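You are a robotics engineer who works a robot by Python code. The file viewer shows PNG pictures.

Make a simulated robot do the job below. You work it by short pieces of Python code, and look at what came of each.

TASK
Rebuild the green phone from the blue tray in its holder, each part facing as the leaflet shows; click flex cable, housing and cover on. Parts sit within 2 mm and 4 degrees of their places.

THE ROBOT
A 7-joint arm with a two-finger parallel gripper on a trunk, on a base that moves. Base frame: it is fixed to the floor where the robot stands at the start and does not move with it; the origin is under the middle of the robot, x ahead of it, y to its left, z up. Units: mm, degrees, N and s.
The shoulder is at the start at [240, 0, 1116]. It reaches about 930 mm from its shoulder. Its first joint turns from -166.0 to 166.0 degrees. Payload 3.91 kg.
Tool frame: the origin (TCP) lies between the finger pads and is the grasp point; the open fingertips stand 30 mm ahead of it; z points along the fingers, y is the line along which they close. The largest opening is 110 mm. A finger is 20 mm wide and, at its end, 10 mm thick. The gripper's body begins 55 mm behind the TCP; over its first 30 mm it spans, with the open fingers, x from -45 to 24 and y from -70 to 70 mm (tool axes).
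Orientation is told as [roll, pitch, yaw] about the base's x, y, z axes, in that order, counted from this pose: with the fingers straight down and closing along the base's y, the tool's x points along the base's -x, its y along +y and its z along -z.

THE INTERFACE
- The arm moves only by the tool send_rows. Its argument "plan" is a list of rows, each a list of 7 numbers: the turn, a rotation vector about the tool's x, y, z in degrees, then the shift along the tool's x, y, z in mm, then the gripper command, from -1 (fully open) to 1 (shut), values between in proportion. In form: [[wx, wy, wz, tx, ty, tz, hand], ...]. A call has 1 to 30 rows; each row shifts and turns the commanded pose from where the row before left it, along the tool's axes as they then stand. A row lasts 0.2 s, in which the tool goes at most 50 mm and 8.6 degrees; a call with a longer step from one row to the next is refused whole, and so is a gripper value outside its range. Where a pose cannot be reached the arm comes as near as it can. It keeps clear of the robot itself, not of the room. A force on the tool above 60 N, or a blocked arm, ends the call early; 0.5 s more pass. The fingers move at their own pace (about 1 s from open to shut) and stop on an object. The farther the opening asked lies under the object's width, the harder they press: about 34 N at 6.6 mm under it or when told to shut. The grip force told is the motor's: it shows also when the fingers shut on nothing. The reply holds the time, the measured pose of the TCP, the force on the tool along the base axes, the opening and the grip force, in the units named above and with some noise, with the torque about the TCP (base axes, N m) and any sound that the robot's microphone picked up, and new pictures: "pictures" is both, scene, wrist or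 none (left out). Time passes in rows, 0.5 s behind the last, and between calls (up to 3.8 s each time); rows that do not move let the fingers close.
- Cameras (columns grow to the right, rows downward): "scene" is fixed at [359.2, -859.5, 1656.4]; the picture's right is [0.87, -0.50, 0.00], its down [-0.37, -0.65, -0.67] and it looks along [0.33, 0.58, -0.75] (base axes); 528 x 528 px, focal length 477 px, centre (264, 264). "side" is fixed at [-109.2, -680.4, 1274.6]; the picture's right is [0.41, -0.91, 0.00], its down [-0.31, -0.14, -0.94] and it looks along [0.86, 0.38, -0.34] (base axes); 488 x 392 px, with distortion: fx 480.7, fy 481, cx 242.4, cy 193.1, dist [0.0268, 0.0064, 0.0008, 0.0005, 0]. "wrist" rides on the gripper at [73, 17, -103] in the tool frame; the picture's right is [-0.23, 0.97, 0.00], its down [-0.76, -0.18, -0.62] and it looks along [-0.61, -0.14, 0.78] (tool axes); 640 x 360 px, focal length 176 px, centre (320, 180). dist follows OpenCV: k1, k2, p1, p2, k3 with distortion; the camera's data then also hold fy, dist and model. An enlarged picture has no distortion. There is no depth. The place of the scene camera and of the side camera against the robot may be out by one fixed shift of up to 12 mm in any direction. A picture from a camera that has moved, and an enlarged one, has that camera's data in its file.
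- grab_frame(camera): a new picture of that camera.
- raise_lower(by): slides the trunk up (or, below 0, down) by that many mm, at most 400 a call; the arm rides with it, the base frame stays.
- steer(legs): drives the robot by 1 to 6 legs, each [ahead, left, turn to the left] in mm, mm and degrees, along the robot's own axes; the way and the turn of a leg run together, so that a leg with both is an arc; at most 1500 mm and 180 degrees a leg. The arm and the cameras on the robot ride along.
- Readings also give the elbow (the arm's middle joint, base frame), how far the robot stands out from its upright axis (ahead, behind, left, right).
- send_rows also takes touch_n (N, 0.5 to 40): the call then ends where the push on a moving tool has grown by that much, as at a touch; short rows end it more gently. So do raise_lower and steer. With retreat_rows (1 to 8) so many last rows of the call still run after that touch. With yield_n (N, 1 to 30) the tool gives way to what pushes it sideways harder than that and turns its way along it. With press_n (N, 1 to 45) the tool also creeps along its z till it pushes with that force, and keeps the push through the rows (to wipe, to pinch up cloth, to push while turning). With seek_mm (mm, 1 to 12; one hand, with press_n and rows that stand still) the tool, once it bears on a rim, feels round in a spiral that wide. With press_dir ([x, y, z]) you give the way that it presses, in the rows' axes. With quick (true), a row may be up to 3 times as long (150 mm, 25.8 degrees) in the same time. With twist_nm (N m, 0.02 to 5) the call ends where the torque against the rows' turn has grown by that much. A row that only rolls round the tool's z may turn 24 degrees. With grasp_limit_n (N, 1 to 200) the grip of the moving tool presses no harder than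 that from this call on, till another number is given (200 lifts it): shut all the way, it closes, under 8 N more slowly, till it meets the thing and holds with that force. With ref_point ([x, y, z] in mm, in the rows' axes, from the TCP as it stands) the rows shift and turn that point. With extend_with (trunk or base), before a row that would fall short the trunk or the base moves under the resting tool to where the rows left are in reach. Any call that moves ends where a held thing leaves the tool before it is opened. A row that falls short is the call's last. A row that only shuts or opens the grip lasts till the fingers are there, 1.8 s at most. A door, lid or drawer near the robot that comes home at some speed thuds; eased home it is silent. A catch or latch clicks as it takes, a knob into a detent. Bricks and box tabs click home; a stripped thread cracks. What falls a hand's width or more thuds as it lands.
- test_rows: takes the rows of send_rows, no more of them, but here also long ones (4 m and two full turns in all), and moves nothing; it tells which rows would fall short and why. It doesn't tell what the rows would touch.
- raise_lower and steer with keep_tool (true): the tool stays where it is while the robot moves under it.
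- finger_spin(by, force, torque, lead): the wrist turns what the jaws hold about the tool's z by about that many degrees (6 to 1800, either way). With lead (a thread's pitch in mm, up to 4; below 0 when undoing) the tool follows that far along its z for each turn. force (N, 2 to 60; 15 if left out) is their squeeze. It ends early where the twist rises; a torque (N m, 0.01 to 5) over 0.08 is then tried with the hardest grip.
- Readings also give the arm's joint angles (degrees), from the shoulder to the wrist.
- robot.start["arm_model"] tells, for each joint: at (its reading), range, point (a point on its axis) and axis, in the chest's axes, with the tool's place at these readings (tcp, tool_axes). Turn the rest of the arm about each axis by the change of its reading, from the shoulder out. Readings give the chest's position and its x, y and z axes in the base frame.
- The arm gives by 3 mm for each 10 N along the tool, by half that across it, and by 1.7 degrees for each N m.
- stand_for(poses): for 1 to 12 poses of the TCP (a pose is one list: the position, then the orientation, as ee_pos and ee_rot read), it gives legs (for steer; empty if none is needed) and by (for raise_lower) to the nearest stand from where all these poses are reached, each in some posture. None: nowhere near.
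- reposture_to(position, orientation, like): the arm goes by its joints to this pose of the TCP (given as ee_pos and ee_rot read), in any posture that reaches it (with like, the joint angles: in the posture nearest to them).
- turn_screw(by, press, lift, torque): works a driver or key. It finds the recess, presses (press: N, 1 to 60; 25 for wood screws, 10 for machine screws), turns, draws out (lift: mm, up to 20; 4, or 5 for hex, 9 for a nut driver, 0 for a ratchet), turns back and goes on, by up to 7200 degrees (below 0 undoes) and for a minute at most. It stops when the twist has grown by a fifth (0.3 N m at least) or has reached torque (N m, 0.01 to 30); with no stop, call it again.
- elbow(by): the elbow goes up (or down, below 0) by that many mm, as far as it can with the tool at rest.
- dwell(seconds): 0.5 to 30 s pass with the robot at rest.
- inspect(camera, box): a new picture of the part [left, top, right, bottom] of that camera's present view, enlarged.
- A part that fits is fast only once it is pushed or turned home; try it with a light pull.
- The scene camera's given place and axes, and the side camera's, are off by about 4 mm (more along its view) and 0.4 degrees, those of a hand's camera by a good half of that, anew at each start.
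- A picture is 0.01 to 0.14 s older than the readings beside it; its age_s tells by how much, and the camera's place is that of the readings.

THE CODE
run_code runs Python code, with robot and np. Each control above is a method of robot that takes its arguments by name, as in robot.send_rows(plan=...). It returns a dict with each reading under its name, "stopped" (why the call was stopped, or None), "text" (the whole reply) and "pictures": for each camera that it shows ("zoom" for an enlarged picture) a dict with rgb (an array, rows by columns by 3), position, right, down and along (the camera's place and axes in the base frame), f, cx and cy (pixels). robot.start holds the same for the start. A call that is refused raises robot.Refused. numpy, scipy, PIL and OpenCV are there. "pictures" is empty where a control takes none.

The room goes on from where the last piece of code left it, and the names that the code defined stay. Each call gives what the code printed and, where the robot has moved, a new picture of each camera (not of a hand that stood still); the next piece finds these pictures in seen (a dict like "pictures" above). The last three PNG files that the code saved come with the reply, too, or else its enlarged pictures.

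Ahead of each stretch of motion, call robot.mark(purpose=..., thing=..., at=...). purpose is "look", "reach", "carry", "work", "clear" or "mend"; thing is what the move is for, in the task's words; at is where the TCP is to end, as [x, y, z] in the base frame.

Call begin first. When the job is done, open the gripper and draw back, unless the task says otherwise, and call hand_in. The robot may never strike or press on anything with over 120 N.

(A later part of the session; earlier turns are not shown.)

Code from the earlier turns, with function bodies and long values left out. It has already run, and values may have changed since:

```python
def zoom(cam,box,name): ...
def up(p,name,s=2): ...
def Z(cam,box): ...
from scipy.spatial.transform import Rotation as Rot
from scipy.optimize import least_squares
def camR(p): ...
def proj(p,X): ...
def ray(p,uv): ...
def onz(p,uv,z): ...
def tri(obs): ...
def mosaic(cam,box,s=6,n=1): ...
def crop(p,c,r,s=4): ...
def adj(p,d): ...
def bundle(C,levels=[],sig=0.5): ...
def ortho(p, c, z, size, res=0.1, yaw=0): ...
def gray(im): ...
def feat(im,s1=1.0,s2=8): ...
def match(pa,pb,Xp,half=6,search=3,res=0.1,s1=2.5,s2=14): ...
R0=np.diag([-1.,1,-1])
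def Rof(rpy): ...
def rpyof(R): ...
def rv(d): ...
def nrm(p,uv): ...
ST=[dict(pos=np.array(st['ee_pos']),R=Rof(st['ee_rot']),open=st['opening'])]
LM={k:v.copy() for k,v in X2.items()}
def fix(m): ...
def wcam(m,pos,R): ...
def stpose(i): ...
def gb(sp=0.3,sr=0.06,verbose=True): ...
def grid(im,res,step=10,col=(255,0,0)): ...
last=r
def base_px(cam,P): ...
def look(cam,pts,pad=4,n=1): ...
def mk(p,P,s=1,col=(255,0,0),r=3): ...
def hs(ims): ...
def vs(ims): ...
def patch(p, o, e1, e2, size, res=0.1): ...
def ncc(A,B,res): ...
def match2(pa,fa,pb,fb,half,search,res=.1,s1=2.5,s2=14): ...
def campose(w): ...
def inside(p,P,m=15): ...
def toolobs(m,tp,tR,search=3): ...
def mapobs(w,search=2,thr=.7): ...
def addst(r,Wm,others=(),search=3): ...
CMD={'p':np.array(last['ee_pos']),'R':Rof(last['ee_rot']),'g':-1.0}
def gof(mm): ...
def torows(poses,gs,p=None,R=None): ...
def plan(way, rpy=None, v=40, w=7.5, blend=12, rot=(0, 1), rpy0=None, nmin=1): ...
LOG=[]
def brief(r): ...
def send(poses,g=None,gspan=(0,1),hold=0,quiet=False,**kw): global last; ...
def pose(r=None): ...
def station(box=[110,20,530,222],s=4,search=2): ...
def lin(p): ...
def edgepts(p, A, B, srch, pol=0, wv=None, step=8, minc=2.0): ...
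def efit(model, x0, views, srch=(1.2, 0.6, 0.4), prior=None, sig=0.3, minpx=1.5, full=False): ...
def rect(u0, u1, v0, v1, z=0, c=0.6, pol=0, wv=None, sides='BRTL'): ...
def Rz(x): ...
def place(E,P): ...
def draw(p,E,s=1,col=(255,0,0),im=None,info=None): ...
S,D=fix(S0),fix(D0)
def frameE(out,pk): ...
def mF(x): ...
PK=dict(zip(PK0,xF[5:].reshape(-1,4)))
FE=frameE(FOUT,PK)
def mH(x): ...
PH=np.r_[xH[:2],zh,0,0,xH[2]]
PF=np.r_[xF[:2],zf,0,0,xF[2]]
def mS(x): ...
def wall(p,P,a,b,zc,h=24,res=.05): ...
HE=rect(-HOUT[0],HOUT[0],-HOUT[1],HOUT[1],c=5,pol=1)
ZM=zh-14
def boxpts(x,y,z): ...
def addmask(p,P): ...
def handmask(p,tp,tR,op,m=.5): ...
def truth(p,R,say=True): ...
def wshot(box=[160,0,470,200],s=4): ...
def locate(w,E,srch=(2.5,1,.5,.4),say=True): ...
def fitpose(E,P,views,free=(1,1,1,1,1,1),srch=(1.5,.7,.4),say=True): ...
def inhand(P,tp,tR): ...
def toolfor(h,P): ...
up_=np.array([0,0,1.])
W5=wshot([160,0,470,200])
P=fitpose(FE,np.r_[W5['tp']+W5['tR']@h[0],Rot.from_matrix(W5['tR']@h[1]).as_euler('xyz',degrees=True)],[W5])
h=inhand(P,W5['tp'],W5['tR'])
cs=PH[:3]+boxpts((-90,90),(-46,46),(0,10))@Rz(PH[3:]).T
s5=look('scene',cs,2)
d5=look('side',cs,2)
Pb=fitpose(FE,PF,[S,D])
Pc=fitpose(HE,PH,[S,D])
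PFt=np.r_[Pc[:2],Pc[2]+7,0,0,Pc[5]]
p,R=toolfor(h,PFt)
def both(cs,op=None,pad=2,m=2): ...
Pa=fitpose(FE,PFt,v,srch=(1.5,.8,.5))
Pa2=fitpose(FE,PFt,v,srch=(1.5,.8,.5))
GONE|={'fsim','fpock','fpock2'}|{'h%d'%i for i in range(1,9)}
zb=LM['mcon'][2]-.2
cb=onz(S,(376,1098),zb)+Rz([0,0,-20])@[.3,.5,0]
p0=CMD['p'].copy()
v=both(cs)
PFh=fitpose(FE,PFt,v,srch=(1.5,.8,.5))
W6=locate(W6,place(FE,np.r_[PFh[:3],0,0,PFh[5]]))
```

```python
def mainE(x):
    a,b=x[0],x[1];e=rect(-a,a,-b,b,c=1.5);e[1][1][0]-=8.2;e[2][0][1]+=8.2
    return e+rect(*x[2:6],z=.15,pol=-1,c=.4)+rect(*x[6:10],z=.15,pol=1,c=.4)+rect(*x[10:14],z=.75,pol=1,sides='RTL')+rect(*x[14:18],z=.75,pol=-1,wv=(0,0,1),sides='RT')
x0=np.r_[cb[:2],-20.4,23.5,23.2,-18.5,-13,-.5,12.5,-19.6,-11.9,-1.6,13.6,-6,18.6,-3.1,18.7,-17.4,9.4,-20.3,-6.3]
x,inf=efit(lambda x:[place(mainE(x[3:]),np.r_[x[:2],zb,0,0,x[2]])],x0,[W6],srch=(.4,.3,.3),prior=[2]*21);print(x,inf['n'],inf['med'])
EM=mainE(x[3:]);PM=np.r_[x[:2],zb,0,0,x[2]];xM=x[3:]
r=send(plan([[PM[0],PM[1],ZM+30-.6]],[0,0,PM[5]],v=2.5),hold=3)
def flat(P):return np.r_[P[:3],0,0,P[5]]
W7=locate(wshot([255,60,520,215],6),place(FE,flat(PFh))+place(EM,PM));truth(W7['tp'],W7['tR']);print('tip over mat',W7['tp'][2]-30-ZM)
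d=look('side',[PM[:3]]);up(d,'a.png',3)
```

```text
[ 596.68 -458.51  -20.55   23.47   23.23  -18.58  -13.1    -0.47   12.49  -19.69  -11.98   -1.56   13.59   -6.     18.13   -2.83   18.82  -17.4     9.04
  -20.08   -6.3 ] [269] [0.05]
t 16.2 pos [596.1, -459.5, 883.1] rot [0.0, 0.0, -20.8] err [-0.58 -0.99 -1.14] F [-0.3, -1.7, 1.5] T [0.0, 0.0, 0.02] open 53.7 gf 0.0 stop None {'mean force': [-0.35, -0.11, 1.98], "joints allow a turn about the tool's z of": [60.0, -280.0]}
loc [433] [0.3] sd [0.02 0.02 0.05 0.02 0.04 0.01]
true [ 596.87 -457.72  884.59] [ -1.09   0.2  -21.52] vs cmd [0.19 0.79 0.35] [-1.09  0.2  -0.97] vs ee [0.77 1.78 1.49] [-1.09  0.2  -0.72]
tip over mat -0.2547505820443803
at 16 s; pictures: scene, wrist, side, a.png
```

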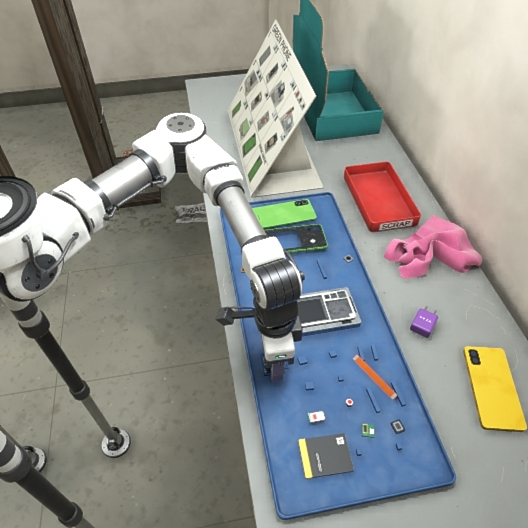

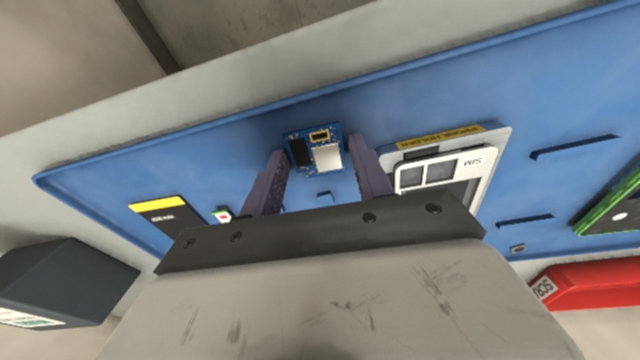

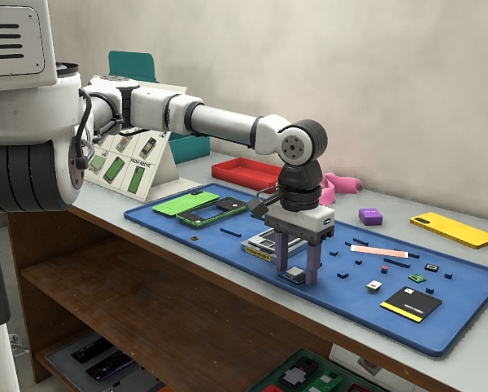

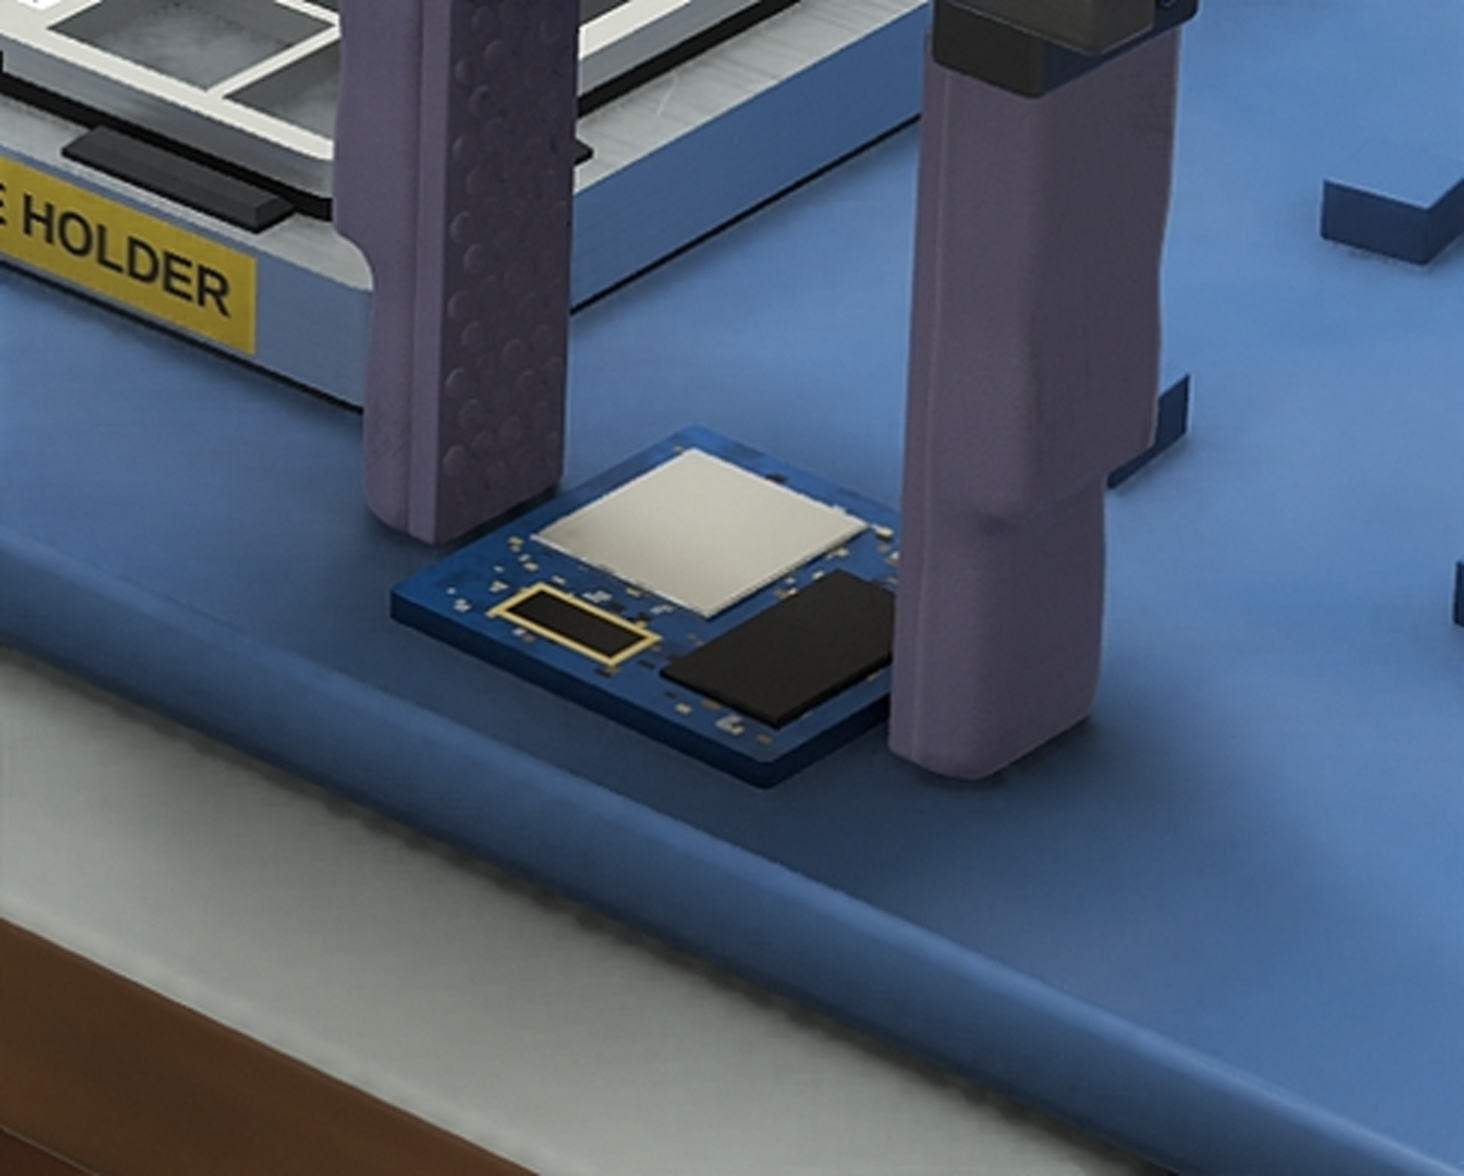

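```python
CMD.update(p=LOG[-1][0].copy(),R=Rof(LOG[-1][1]))
def wshot(box=[160,0,470,200],s=6):
    tp,tR=CMD['p'].copy(),CMD['R'].copy();w=wcam(mosaic('wrist',box,s=s),tp,tR);handmask(w,tp,tR,last['opening']);w['tp'],w['tR']=tp,tR;return w
def score(inf,sig=.3): return int(sum((np.abs(v)*sig<.35).sum() for v in inf['rr']))
def locate(w,E,say=True,starts=None):
    tp,tR=w['tp'],w['tR']
    def m(x):
        Q=rv(x[3:]).T;return [[(Q@(e[0]-tp-x[:3])+tp,Q@(e[1]-tp-x[:3])+tp,*e[2:]) for e in E]]
    best=None
    for s0,sr in starts or [((0,0,0),(1,.6,.4,.3)),((0,0,0),(2.5,1.5,.8,.4,.3))]+[(d,(1.2,.7,.4,.3)) for d in((1.2,0,0),(-1.2,0,0),(0,1.2,0),(0,-1.2,0))]:
        x,inf=efit(m,np.r_[s0,0,0,0],[w],srch=sr,prior=[1,1,1,.15,.15,.15])
        if best is None or score(inf)>score(best[1]):best=(x,inf)
    x,inf=best;p,R=tp+x[:3],rv(x[3:])@tR;q=wcam(w,p,R);q['tp'],q['tR']=p,R;q['inf']=inf
    if say:print('loc',inf['n'],score(inf),inf['med'],'sd',inf['sd'])
    return q
W7=locate(wshot([255,60,520,215]),place(FE,flat(PFh))+place(EM,PM));truth(W7['tp'],W7['tR']);print('tip over mat',W7['tp'][2]-30-ZM)
up(wall(D,PM,(-23.47,23),(-23.47,-23),0,10),'a.png',1)
```

```text
loc [490] 472 [0.09] sd [0.01 0.01 0.02 0.01 0.02 0.01]
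true [ 596.7  -458.19  884.64] [ -0.     0.28 -20.64] vs cmd [0.02 0.31 0.4 ] [-0.    0.28 -0.08] vs ee [0.6  1.31 1.54] [-0.    0.28  0.16]
tip over mat -0.19626393900580297
at 16 s; pictures: a.png
```

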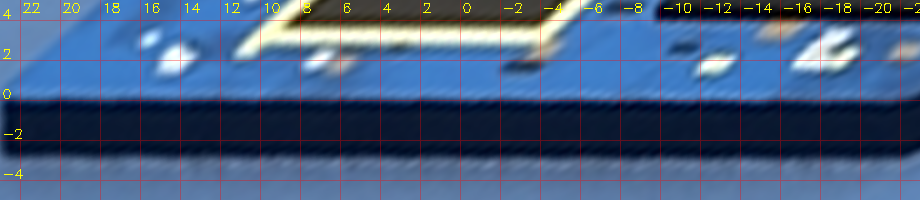

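```python
ZM=854.65
CMD['p'][2]-=.5
tgt=(np.array([PM[0],PM[1],ZM+31.15]),Rof([0,0.1,PM[5]]))
r=send([tgt]*7,[gof(54)]+[1.]*6,grasp_limit_n=8)
def locate2(w,E,Eo,P,free=(1,1,1,1,1,1),say=True):
    # hand pose from E, then the part's pose
    q=locate(w,E,say);P=fitpose(Eo,P,[q],free,srch=(.9,.5,.3),say=say);return q,P
def showh(h):print('in hand',h[0],Rot.from_matrix(R0@h[1]).as_euler('xyz',degrees=True))
W8,P=locate2(wshot([255,60,520,215]),place(FE,flat(PFh))+place(HE[:1],PH),EM,PM);truth(W8['tp'],W8['tR']);h=inhand(P,W8['tp'],W8['tR']);showh(h)
```

```text
t 18.7 pos [595.3, -458.3, 885.4] rot [0.0, 0.0, -20.8] err [-1.38  0.21 -0.4 ] F [0.3, 0.4, 0.2] T [0.01, -0.01, 0.0] open 45.7 gf 10.5 stop None {'mean force': [0.08, 0.02, 0.23], "joints allow a turn about the tool's z of": [60.0, -270.0]}
loc [320] 313 [0.09] sd [0.05 0.02 0.07 0.03 0.03 0.02]
pose [ 596.83 -457.94  857.47    0.03    0.03  -20.57] [232] [0.05] sd [0.02 0.01 0.04 0.06 0.04 0.02]
true [ 596.64 -458.08  885.66] [  0.01   0.28 -20.65] vs cmd [-0.04  0.42 -0.14] [ 0.01  0.18 -0.1 ] vs ee [1.34 0.22 0.26] [0.01 0.28 0.15]
in hand [-0.27  0.19 28.19] [ 0.03 -0.26  0.08]
at 19 s; pictures: scene, wrist, side, 208_zoom.png, 209_zoom.png, 210_zoom.png
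```

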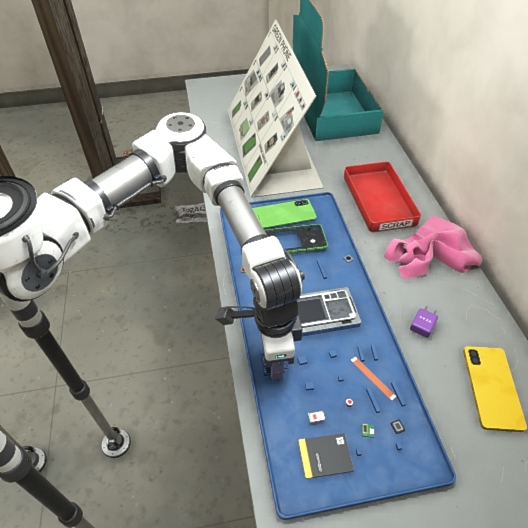

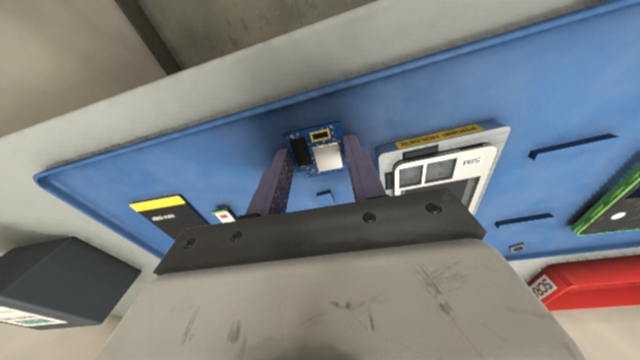

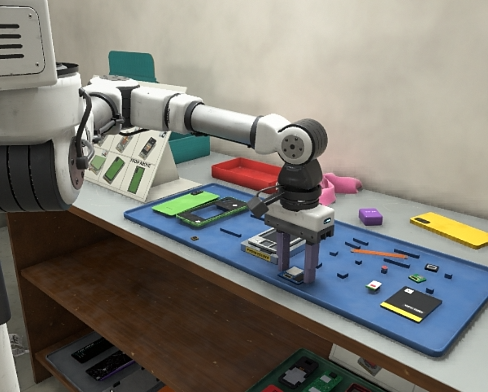

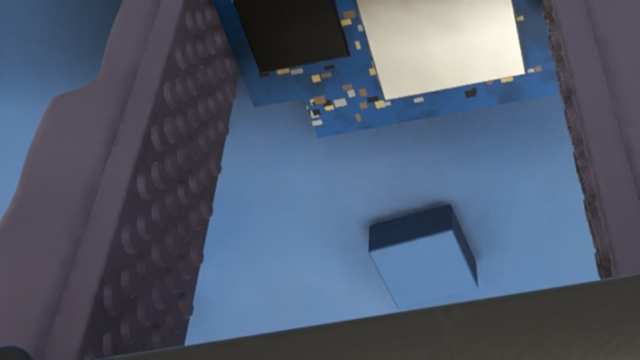

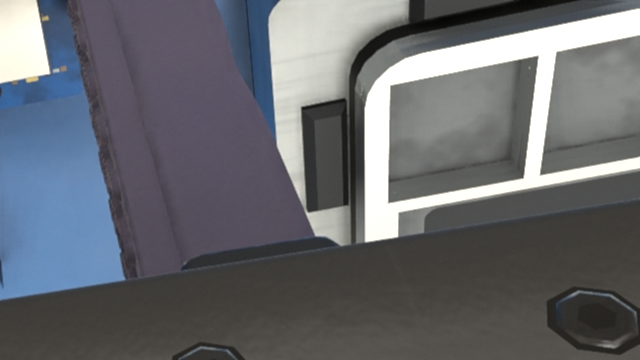

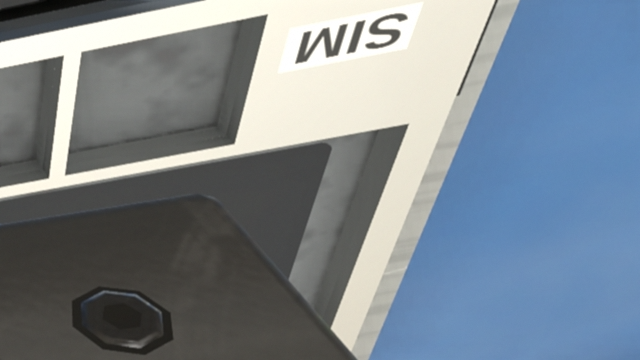

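```python
PFh=flat(PFh)
def F2W(u,v,z=0,yaw=0): return np.r_[PFh[:3]+Rz(PFh[3:])@[u,v,z],0,0,PFh[5]+yaw]
def W2F(P):
    a=Rot.from_matrix(Rz(PFh[3:]).T@Rz(P[3:])).as_euler('xyz',degrees=True);return np.r_[Rz(PFh[3:]).T@(P[:3]-PFh[:3]),a]
def pc(k): v=PK[k];return (v[0]+v[1])/2,(v[2]+v[3])/2
def objat(h,p=None,R=None):
    p=CMD['p'] if p is None else p;R=CMD['R'] if R is None else R
    return np.r_[p+R@h[0],Rot.from_matrix(R@h[1]).as_euler('xyz',degrees=True)]
def uw(R):
    a=rpyof(R);a[2]=(a[2]+100)%360-100;return a
def carry(h,T,name,lift=None,v=30,hov=0,rot=(.15,.8)):
    p,R=toolfor(h,T);p0=CMD['p'];zt=max(p0[2]+14,p[2]+hov+14) if lift is None else lift
    robot.mark(purpose='carry',thing=name,at=p.round(1).tolist())
    return send(plan([np.r_[p0[:2],zt+2],np.r_[p[:2],zt],p+hov*up_],uw(R),v=v,blend=6,rot=rot),hold=1)
def check(Eo,h,half,T,box=[225,0,410,205],E=None,free=(1,1,1,1,1,1),th=3,s=1):
    w=wshot(box)
    P=fitpose(Eo,objat(h),[w],free,srch=(.8,.4,.3),say=False);h=inhand(P,w['tp'],w['tR']);showh(h)
    addmask(w,P[:3]+boxpts((-half[0]-.1,half[0]+.1),(-half[1]-.1,half[1]+.1),(-th,.3))@Rz(P[3:]).T)
    E=place(FE,PFh) if E is None else E
    q=locate(w,E);truth(q['tp'],q['tR']);P=objat(h);d=W2F(P)-W2F(T);d[5]=(d[5]+180)%360-180;print('OFF',d)
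    up(draw(q,E+place(Eo,P)),'a.png',s);return h,q,d
T=F2W(*pc('main'),2.8)
carry(h,T,'main board into its pocket',hov=1.5)
h,q,d=check(EM,h,xM[:2],T)
```

```text
t 21.1 pos [763.4, -427.4, 908.5] rot [0.2, 0.0, -18.9] err [-1.65 -1.78  0.02] F [0.4, -0.3, -0.1] T [-0.02, 0.01, 0.01] open 45.7 gf 10.1 stop None {"joints allow a turn about the tool's z of": [40.0, -300.0]}
in hand [-0.29  0.19 28.23] [ 0.15 -0.23  0.07]
loc [553] 318 [0.32] sd [0.03 0.03 0.03 0.05 0.03 0.01]
true [ 764.35 -426.48  909.98] [  0.03   0.07 -18.95] vs cmd [-0.7  -0.86  1.5 ] [ 0.06 -0.18 -0.08] vs ee [0.95 0.92 1.48] [-0.17  0.07 -0.05]
OFF [-0.28 -1.01  2.96  0.18 -0.16 -0.09]
at 21 s; pictures: scene, wrist, side, a.png
```

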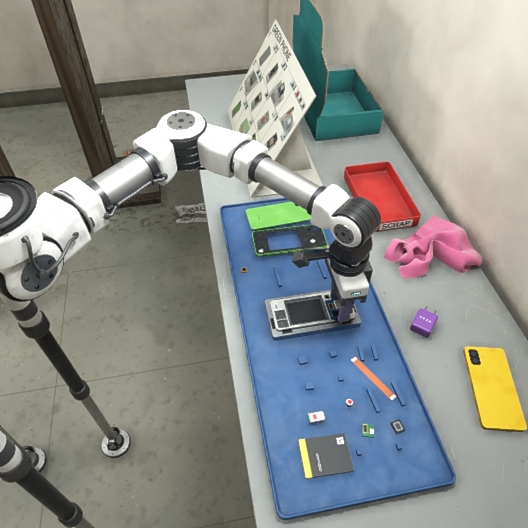

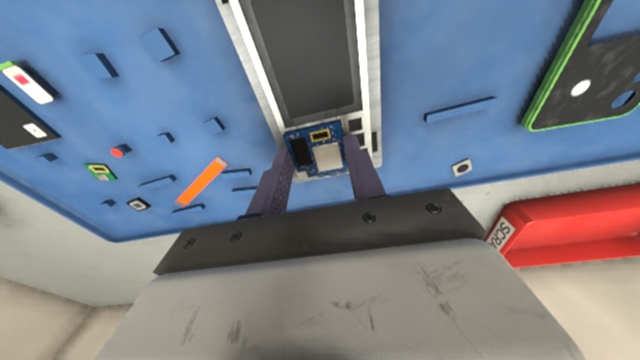

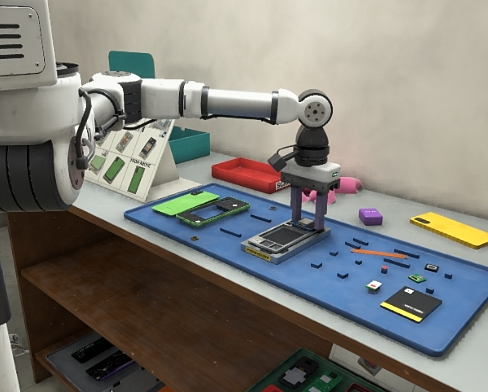

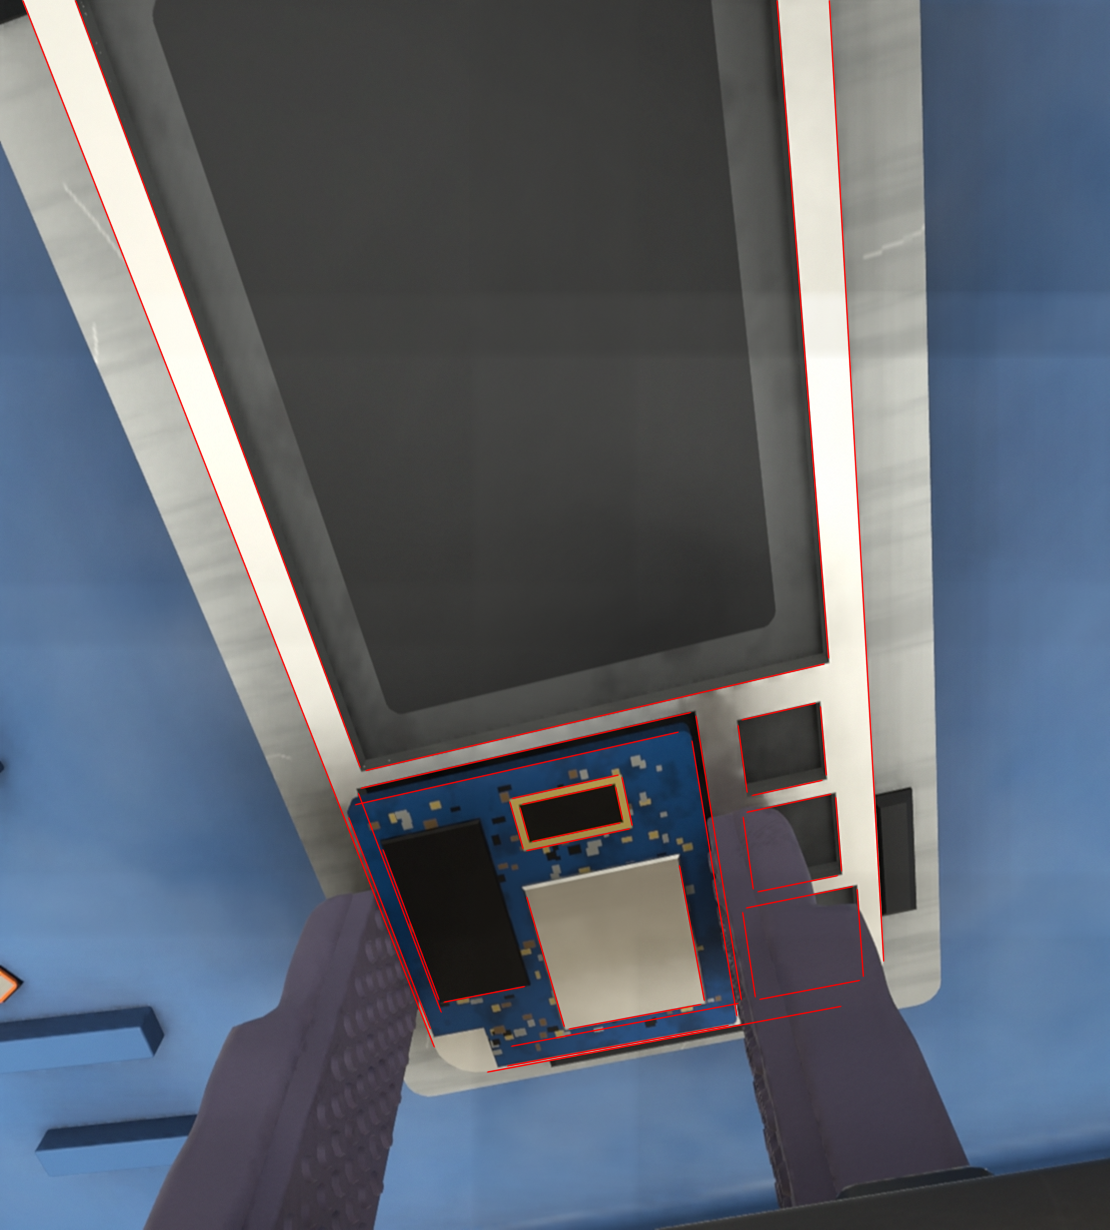

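```python
def efit(model,x0,views,srch=(1.2,.6,.4),prior=None,sig=.3,minpx=1.5,bias=True):
    x=np.array(x0,float);x00=x.copy();nx=len(x);x=np.r_[x,np.zeros(len(views))]
    for sm in srch:
        M=model(x[:nx]);meas=[]
        for vi,(p,E) in enumerate(zip(views,M)):
            ii=[];pp=[]
            for ei,e in enumerate(E):
                px=p['f']/(((e[0]+e[1])/2-p['position'])@p['along'])
                if px<=0:continue
                q,c=edgepts(p,e[0],e[1],min(40,max(minpx,sm*px)),*e[2:]);ii+=[ei]*len(q);pp.append(q)
            ii=np.array(ii,int);pl=np.array([e[2] if e[3] is None else 0 for e in E],float)
            meas.append((ii,np.concatenate(pp) if pp else np.zeros((0,2)),pl[ii] if len(ii) else ii))
        def res(x,split=False):
            M=model(x[:nx]);r=[]
            for vi,(p,E,(ii,q,pl)) in enumerate(zip(views,M,meas)):
                if not len(ii):r.append(np.zeros(0));continue
                ab=proj(p,np.array([e[:2] for e in E]));a,b=ab[:,0],ab[:,1];t=b-a;t/=np.linalg.norm(t,axis=1,keepdims=True)
                r.append((((q-a[ii])*np.c_[t[ii,1],-t[ii,0]]).sum(1)+pl*x[nx+vi])/sig)
            if split:return r
            if prior is not None:r.append((x[:nx]-x00)/np.array(prior))
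            r.append(x[nx:]/(.15 if bias else 1e-4))
            return np.concatenate(r)
        nd=sum(len(m[0]) for m in meas);first=sm==srch[0]
        def loss(z):
            o=np.stack([z,np.ones_like(z),np.zeros_like(z)]);t=1+z[:nd]
            o[:,:nd]=[2*(t**.5-1),t**-.5,-.5*t**-1.5] if first else [np.log(t),1/t,-1/t**2]
            return o
        s=least_squares(res,x,loss=loss,f_scale=1.5,x_scale='jac',max_nfev=40);x=s.x
    rr=res(x,True);sd=np.sqrt(np.abs(np.diag(np.linalg.pinv(s.jac.T@s.jac))))
    return x[:nx],dict(n=[len(v) for v in rr],med=[round(float(np.median(np.abs(v))*sig),2) if len(v) else None for v in rr],sd=sd[:nx],meas=meas,rr=rr,bias=x[nx:])
h,q,d=check(EM,h,xM[:2],T);print(q['inf']['bias'])
P=objat(h)
v=both(cs)
Pv=fitpose(EM,P,v,free=(1,1,1,0,0,1),srch=(.8,.5));print(W2F(Pv)-W2F(T))
for m in v:addmask(m,P[:3]+boxpts((-24,24),(-24,24),(-3,1))@Rz(P[3:]).T)
Pv=fitpose(FE,PFh,v,srch=(.8,.5));print(W2F(Pv))
up(hs([crop(m,proj(m,P[:3]),(150,110),2.5)['rgb'] for m in v]),'a.png',1)
```

```text
in hand [-0.29  0.19 28.23] [ 0.15 -0.23  0.07]
loc [553] 536 [0.06] sd [0.02 0.02 0.02 0.03 0.02 0.  ]
true [ 764.33 -426.56  909.94] [  0.16   0.06 -18.94] vs cmd [-0.02 -0.08 -0.04] [ 0.13 -0.01  0.01] vs ee [0.93 0.84 1.44] [-0.04  0.06 -0.04]
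OFF [-0.26 -1.03  2.92  0.31 -0.17 -0.08]
[-0.31]
pose [ 764.68 -426.35  881.75    0.31   -0.17  -18.87] [37, 39] [0.15, 0.15] sd [0.06 0.06 0.04 0.   0.   0.17]
[-0.25 -0.99  2.96  0.31 -0.17 -0.07]
pose [ 718.36 -399.49  875.98   -0.04   -0.04  -18.8 ] [248, 211] [0.09, 0.11] sd [0.02 0.02 0.02 0.02 0.02 0.02]
[ 0.07 -0.01 -0.01 -0.04 -0.04 -0.  ]
at 21 s; pictures: a.png
```

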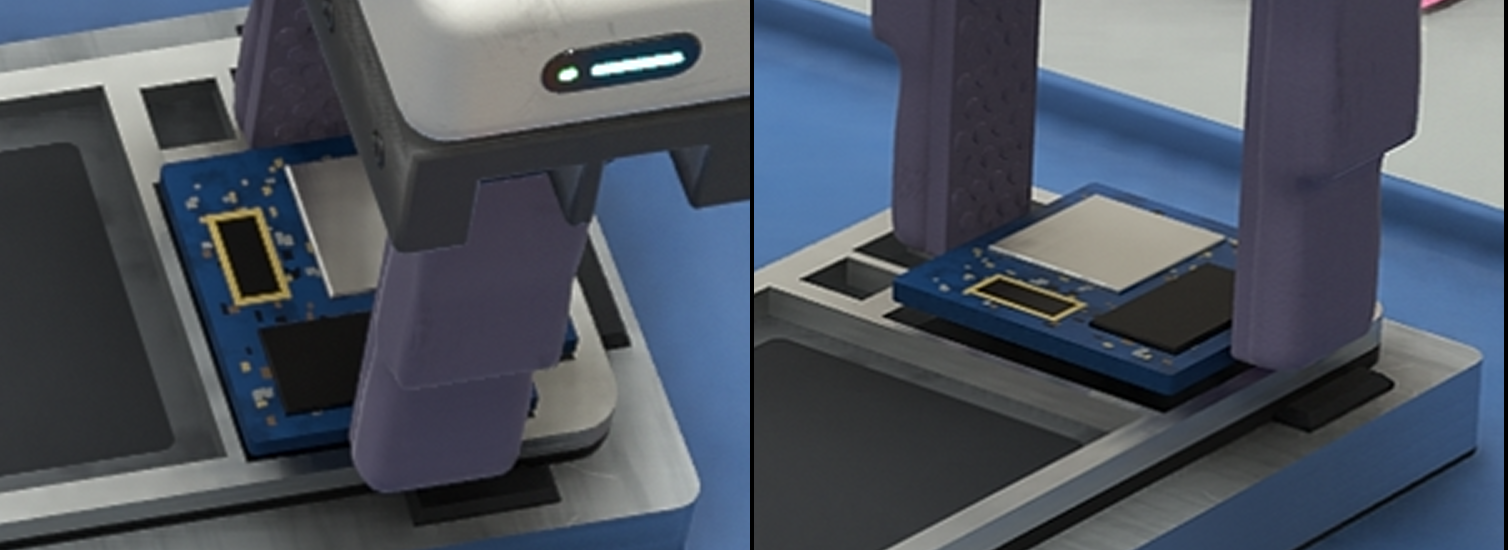

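```python
def goto(h,T,dz,n=2,hold=1,**kw):
    p,R=toolfor(h,T);p=p+dz*up_;z0=CMD['p'][2]
    return send([(np.r_[p[:2],z0+(p[2]-z0)*(i+1)/n],R) for i in range(n)],hold=hold,**kw)
goto(h,T,.6)
h,q,d=check(EM,h,xM[:2],T,s=.5)
```

```text
t 21.8 pos [764.7, -425.3, 907.8] rot [-0.3, 0.1, -18.9] err [-0.34  0.25  0.17] F [-0.6, 0.1, 0.4] T [0.03, -0.02, -0.04] open 45.7 gf 9.8 stop None {"joints allow a turn about the tool's z of": [40.0, -300.0]}
in hand [-0.34  0.17 28.35] [ 0.04 -0.23  0.07]
loc [545] 534 [0.07] sd [0.02 0.02 0.02 0.03 0.02 0.  ]
true [ 765.04 -425.22  908.9 ] [ -0.39   0.15 -18.94] vs cmd [0.   0.33 1.28] [-0.24 -0.08 -0.08] vs ee [0.34 0.08 1.1 ] [-0.09  0.05 -0.04]
OFF [-0.01  0.17  1.76 -0.36 -0.07 -0.07]
at 22 s; pictures: scene, wrist, side, a.png
```

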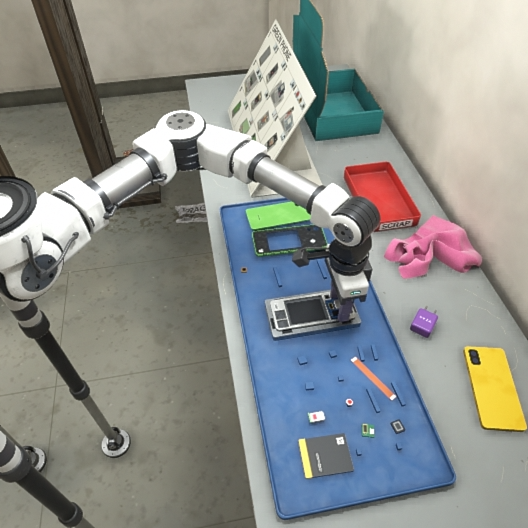

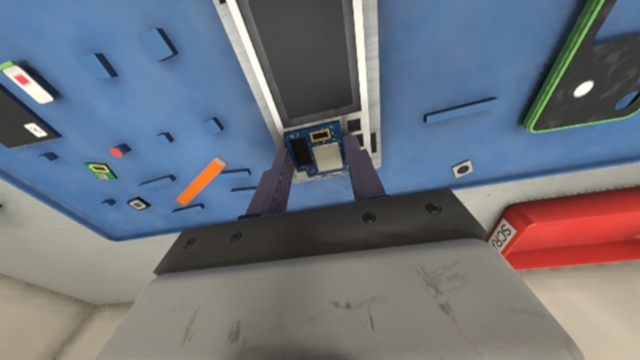

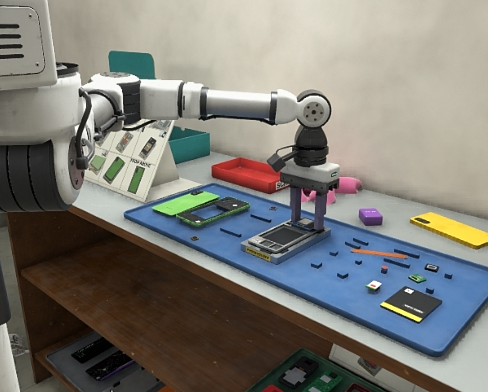

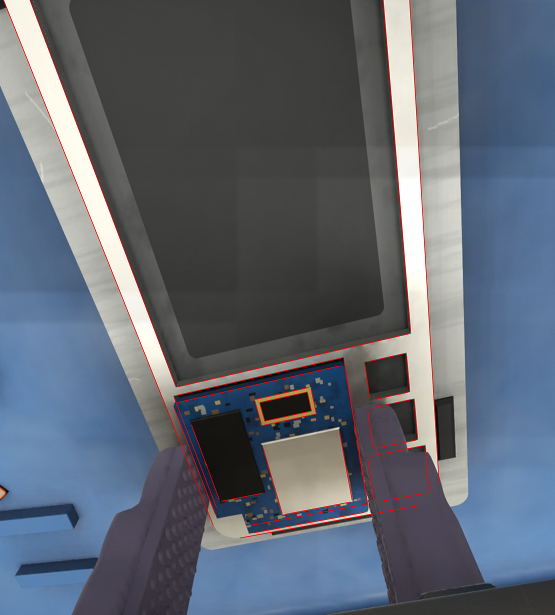

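```python
for p,a,r_ in LOG: print(r_['time'],p,r_['ee_pos'],r_['joint angles'],r_['chest position'],r_['trunk travel left (down, up)'],r_['robot x, y, heading'],r_['chest axes'][2])
print(last['text'])
```

```text
4.6 [ 756.97 -294.17  943.9 ] [755.5, -292.2, 944.2] [-65.1, 95.2, 89.3, 105.2, 84.7, 89.4, 138.0] [172.5, -205.4, 1117.0] [-631.0, 51.0] [43.2, -160.1, -18.8] [0.0, 0.0, 1.0]
6.0 [ 755.81 -293.66  893.82] [756.6, -295.0, 893.7] [-64.8, 91.7, 94.1, 105.7, 89.7, 85.3, 136.9] [172.5, -205.4, 1117.0] [-631.0, 51.0] [43.2, -160.1, -18.8] [0.0, 0.0, 1.0]
7.0 [ 755.81 -293.66  893.82] [755.5, -293.7, 892.8] [-64.8, 91.8, 94.2, 105.5, 89.4, 85.6, 137.1] [172.6, -205.4, 1116.9] [-631.0, 51.0] [43.3, -160.1, -18.8] [0.0, 0.0, 1.0]
9.5 [ 718.01 -399.54  904.61] [718.0, -399.7, 903.5] [-52.9, 93.1, 93.5, 108.2, 88.2, 86.0, 124.3] [172.6, -205.4, 1117.0] [-631.0, 51.0] [43.2, -160.1, -18.8] [0.0, 0.0, 1.0]
11.0 [ 718.08 -399.4   900.07] [717.6, -399.0, 899.1] [-52.8, 92.9, 93.9, 108.3, 88.6, 85.6, 124.7] [172.4, -205.4, 1117.0] [-631.0, 51.0] [43.2, -160.1, -18.8] [-0.0002, 0.0001, 1.0]
12.2 [ 718.24 -399.72  900.91] [716.9, -400.6, 899.4] [-52.8, 92.7, 94.0, 108.2, 88.6, 85.6, 124.7] [172.5, -205.4, 1117.0] [-631.0, 51.0] [43.2, -160.1, -18.8] [0.0, 0.0, 1.0]
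14.8 [ 596.75 -458.45  892.84] [594.0, -458.8, 889.8] [-47.1, 92.6, 94.7, 125.1, 90.9, 84.5, 103.5] [172.9, -206.3, 1117.1] [-631.0, 51.0] [43.2, -160.1, -18.8] [0.0, 0.0, 1.0]
16.2 [ 596.68 -458.51  884.24] [596.1, -459.5, 883.1] [-47.0, 92.2, 95.6, 124.6, 91.3, 84.1, 104.3] [172.7, -206.2, 1117.1] [-631.0, 51.0] [43.2, -160.1, -18.8] [-0.0001, 0.0, 1.0]
18.7 [ 596.68 -458.51  885.8 ] [595.3, -458.3, 885.4] [-47.0, 92.3, 95.5, 124.7, 91.1, 84.2, 104.3] [172.8, -206.2, 1117.1] [-631.0, 51.0] [43.2, -160.1, -18.8] [0.0, 0.0, 1.0]
21.1 [ 765.05 -425.62  908.48] [763.4, -427.4, 908.5] [-46.1, 93.3, 93.3, 96.8, 87.3, 86.5, 129.7] [172.9, -206.3, 1117.1] [-631.0, 51.0] [43.2, -160.1, -18.8] [0.0001, 0.0, 1.0]
21.8 [ 765.04 -425.55  907.63] [764.7, -425.3, 907.8] [-46.4, 93.0, 93.2, 96.7, 87.1, 86.3, 130.1] [172.8, -206.3, 1117.1] [-631.0, 51.0] [43.3, -160.1, -18.8] [0.0, 0.0, 1.0]
time: 21.8
ee_pos: [764.7, -425.3, 907.8]
ee_rot: [-0.3, 0.1, -18.9]
ft_force: [-0.6, 0.1, 0.4]
wrist_torque: [0.03, -0.02, -0.04]
opening: 45.7
gripper_force: 9.8
joint angles: [-46.4, 93.0, 93.2, 96.7, 87.1, 86.3, 130.1]
elbow: [600.0, -101.8, 1132.7]
joints allow a turn about the tool's z of: [40.0, -300.0]
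trunk travel left (down, up): [-631.0, 51.0]
robot x, y, heading: [43.3, -160.1, -18.8]
stands out: [822.0, 340.0, 340.0, 340.0]
chest position: [172.8, -206.3, 1117.1]
chest axes: [[0.947, -0.3211, 0.0], [0.3211, 0.947, 0.0], [0.0, 0.0, 1.0]]
at 22 s; pictures: none, as the robot has not moved
```

```python
def nudge(du,dv,dz,n=2,hold=2,dyaw=0,**kw):
    dd=Rz(PFh[3:])@[du,dv,0];p0=CMD['p'].copy();R=Rz([0,0,dyaw])@CMD['R']
    return send([(p0+dd+up_*dz*(i+1)/n,R) for i in range(n)],hold=hold,**kw)
h=(np.array([-.28,.19,28.21]),h[1])
nudge(-d[0],-d[1],-2.5,n=3)
h,q,d=check(EM,h,xM[:2],T,s=.5,free=(1,1,.01,1,1,1))
```

```text
t 22.9 pos [766.2, -425.5, 906.4] rot [-0.3, 0.1, -18.9] err [ 1.2  -0.11 -0.  ] F [-0.8, 0.0, 2.6] T [0.04, -0.01, 0.01] open 45.7 gf 9.7 stop None {'mean force': [-0.18, -0.54, 1.58], "joints allow a turn about the tool's z of": [40.0, -300.0]}
in hand [-0.28  0.18 28.23] [ 0.08 -0.15  0.09]
loc [580] 571 [0.07] sd [0.01 0.02 0.01 0.03 0.01 0.  ]
true [ 766.33 -424.85  906.48] [ -0.38   0.12 -18.92] vs cmd [1.33 0.53 0.07] [ 0.01 -0.03  0.02] vs ee [0.13 0.65 0.08] [-0.08  0.02 -0.02]
OFF [ 1.04  0.95 -0.55 -0.31 -0.02 -0.03]
at 23 s; pictures: scene, wrist, side, a.png
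```

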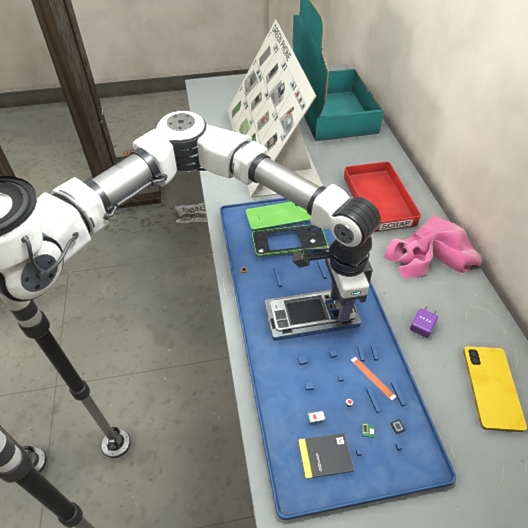

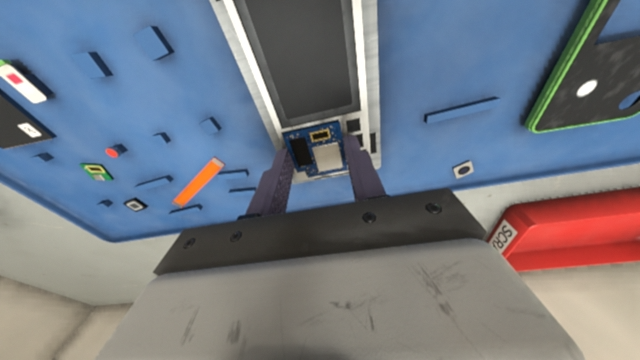

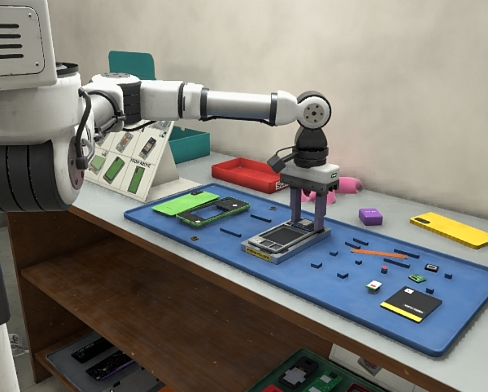

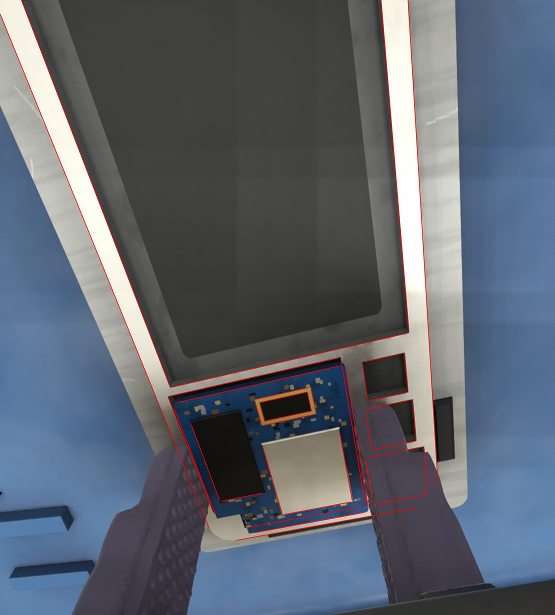

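```python
am=robot.start['arm_model']
def fk(q,r):
    R=np.eye(3);t=np.zeros(3);ax=[];pt=[]
    for i in range(7):
        a=np.array(am['axis'][i]);a=a/np.linalg.norm(a);c=np.array(am['point'][i]);ax.append(R@a);pt.append(R@c+t)
        Q=rv(a*(q[i]-am['at'][i]));t=t+R@(c-Q@c);R=R@Q
    A=np.array(r['chest axes']).T;c=np.array(r['chest position'])
    p=A@(R@am['tcp']+t)+c;ax=np.array(ax)@A.T;pt=np.array(pt)@A.T+c
    J=np.r_[np.cross(ax,p-pt).T*np.pi/180,ax.T]
    return p,A@R@np.array(am['tool_axes']).T,J
for p,a,r_ in LOG:
    f=fk(r_['joint angles'],r_);print(r_['time'],r_['joint angles'],f[0]-r_['ee_pos'],rpyof(f[1])-r_['ee_rot'])
J=f[2];print(J)
Ji=np.linalg.pinv(J)
print('null',np.linalg.svd(J)[2][-1])
for nm,c,e in [('m10',[.71,1.01,-2.31,-.31,.17,.08],[0,.33,1.28,-.24,-.08,-.08]),('m11',[-.04,-.17,-2.5,0,0,0],[1.33,.53,-.4,.01,-.03,.02])]:
    Y=Rz([0,0,-18.9]);c=np.r_[c[:3],Y@c[3:]];e=np.r_[e[:3],Y@e[3:]]
    print(nm,'cmd dq',Ji@c,'err dq',Ji@e)
```

```text
4.6 [-65.1, 95.2, 89.3, 105.2, 84.7, 89.4, 138.0] [ 0.45  0.09 -0.31] [-0.02 -0.07  0.07]
6.0 [-64.8, 91.7, 94.1, 105.7, 89.7, 85.3, 136.9] [-0.84  0.26 -0.9 ] [ 0.07 -0.07  0.03]
7.0 [-64.8, 91.8, 94.2, 105.5, 89.4, 85.6, 137.1] [-0.04  0.69 -0.24] [-0.    0.09 -0.04]
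9.5 [-52.9, 93.1, 93.5, 108.2, 88.2, 86.0, 124.3] [0.1  0.98 0.  ] [-0.13  0.02 -0.07]
11.0 [-52.8, 92.9, 93.9, 108.3, 88.6, 85.6, 124.7] [-0.19 -0.76  0.81] [ 0.05  0.1  -0.08]
12.2 [-52.8, 92.7, 94.0, 108.2, 88.6, 85.6, 124.7] [ 0.35  1.02 -1.25] [-0.05  0.    0.02]
14.8 [-47.1, 92.6, 94.7, 125.1, 90.9, 84.5, 103.5] [ 1.45 -0.34  1.87] [ 0.02 -0.15 -0.08]
16.2 [-47.0, 92.2, 95.6, 124.6, 91.3, 84.1, 104.3] [0.4  0.84 1.82] [-0.06  0.05  0.21]
18.7 [-47.0, 92.3, 95.5, 124.7, 91.1, 84.2, 104.3] [ 0.48 -0.06  0.41] [-0.01  0.15  0.13]
21.1 [-46.1, 93.3, 93.3, 96.8, 87.3, 86.5, 129.7] [0.33 0.26 0.98] [ 0.05 -0.04 -0.05]
21.8 [-46.4, 93.0, 93.2, 96.7, 87.1, 86.3, 130.1] [-0.7  -0.77  0.62] [-0.02  0.01 -0.05]
22.9 [-46.3, 92.8, 93.4, 96.4, 87.4, 86.1, 130.3] [-0.51 -0.46 -0.28] [ 0.02 -0.1  -0.06]
[[-3.27  3.27 -1.54 -5.91  3.33 -1.3   0.  ]
 [-8.7   1.71  3.69 -2.78  1.3   3.33  0.  ]
 [-0.    6.19 -6.92 -0.3  -0.01 -0.01 -0.  ]
 [ 0.    0.46  0.89  0.02  0.36  0.93 -0.  ]
 [ 0.   -0.89  0.46  0.08 -0.93  0.36 -0.  ]
 [-1.    0.    0.05 -1.   -0.06 -0.   -1.  ]]
null [-0.03 -0.53 -0.47  0.    0.47  0.53 -0.02]
m10 cmd dq [-0.14 -0.29  0.08 -0.21 -0.05 -0.17  0.28] err dq [-0.19  0.01 -0.18  0.1  -0.11 -0.06  0.16]
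m11 cmd dq [ 0.03 -0.18  0.2  -0.01  0.2  -0.18 -0.03] err dq [ 0.01 -0.03  0.04 -0.22  0.05 -0.04  0.19]
at 23 s; pictures: none, as the robot has not moved
```

```python
for i in range(3):print(ST[i]['cp']-stpose(i)[0],ST[i]['ee']-stpose(i)[0])
def told():
    w=robot.grab_frame(camera='wrist')['pictures']['wrist'];p,R=campose(w);return np.r_[p-CMD['p'],rpyof(R)-rpyof(CMD['R'])]
print(told(),told())
h,q,d=check(EM,h,xM[:2],T,s=.5,free=(1,1,.01,1,1,1))
P=objat(h);v=[look('scene',[P[:3]]),look('side',[P[:3]])]
up(hs([crop(m,proj(m,P[:3]),(130,100),2.5)['rgb'] for m in v]+[crop(q,proj(q,P[:3]),(250,200),1.25)['rgb']]),'a.png',1)
```

```text
[ 0.86 -0.75 -2.24] [ 0.26  0.25 -0.24]
[-0.22  0.05  0.86] [ 0.47 -0.4   0.7 ]
[-0.6  -0.8  -0.81] [-0.88  0.2  -0.44]
[-0.05 -0.2  -1.14  0.23 -0.04  0.09] [-0.05 -0.2  -1.14  0.23 -0.04  0.09]
in hand [-0.28  0.18 28.25] [ 0.07 -0.16  0.09]
loc [580] 569 [0.07] sd [0.01 0.02 0.01 0.03 0.01 0.  ]
true [ 766.32 -424.87  906.48] [ -0.34   0.12 -18.91] vs cmd [-0.01 -0.02 -0.  ] [ 0.05 -0.    0.  ] vs ee [0.12 0.63 0.08] [-0.04  0.02 -0.01]
OFF [ 1.05  0.94 -0.57 -0.27 -0.03 -0.03]
at 23 s; pictures: a.png
```

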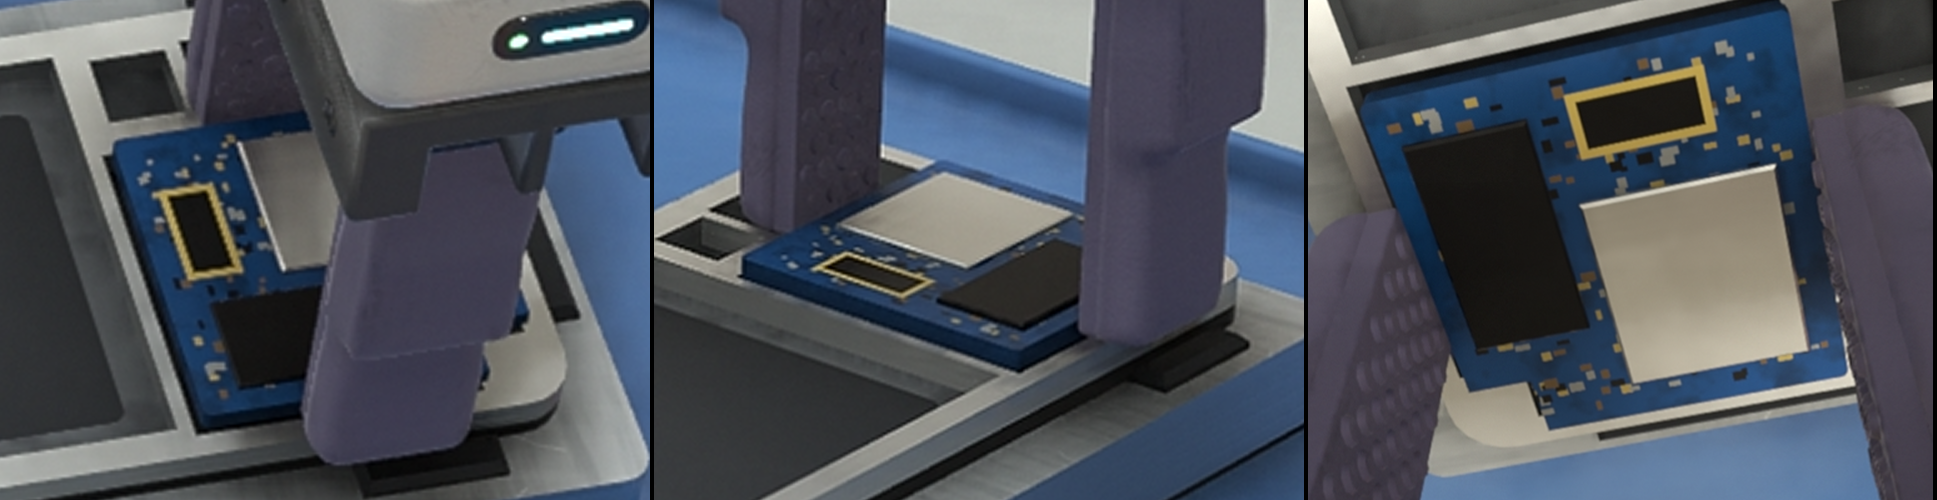

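```python
nudge(-d[0],-d[1],0,n=1,hold=2)
h,q,d=check(EM,h,xM[:2],T,s=.5,free=(1,1,.002,1,1,1));print(told())
def tri_view(P,q,r=(130,100)):
    v=[look('scene',[P[:3]]),look('side',[P[:3]])]
    up(hs([crop(m,proj(m,P[:3]),r,250/r[1])['rgb'] for m in v]+[crop(q,proj(q,P[:3]),(2*r[0],2*r[1]),125/r[1])['rgb']]),'a.png',1);return v
_=tri_view(objat(h),q)
```

```text
t 23.6 pos [764.9, -425.6, 905.4] rot [-0.2, 0.0, -19.0] err [-0.12 -0.17 -1.08] F [1.5, -0.2, 1.3] T [0.06, -0.07, -0.02] open 45.7 gf 9.6 stop None {'mean force': [1.01, 0.03, 2.07], "joints allow a turn about the tool's z of": [40.0, -300.0]}
in hand [-0.29  0.18 28.25] [ 0.09 -0.1   0.09]
loc [537] 528 [0.07] sd [0.01 0.02 0.01 0.03 0.02 0.  ]
true [ 765.39 -425.07  906.03] [ -0.28   0.07 -18.99] vs cmd [ 0.37  0.36 -0.44] [ 0.06 -0.05 -0.08] vs ee [0.49 0.53 0.63] [-0.08  0.07  0.01]
OFF [ 0.26  0.49 -1.01 -0.19 -0.03 -0.1 ]
[-0.57 -1.3  -0.93  0.16 -0.13 -0.  ]
at 24 s; pictures: scene, wrist, side, a.png
```

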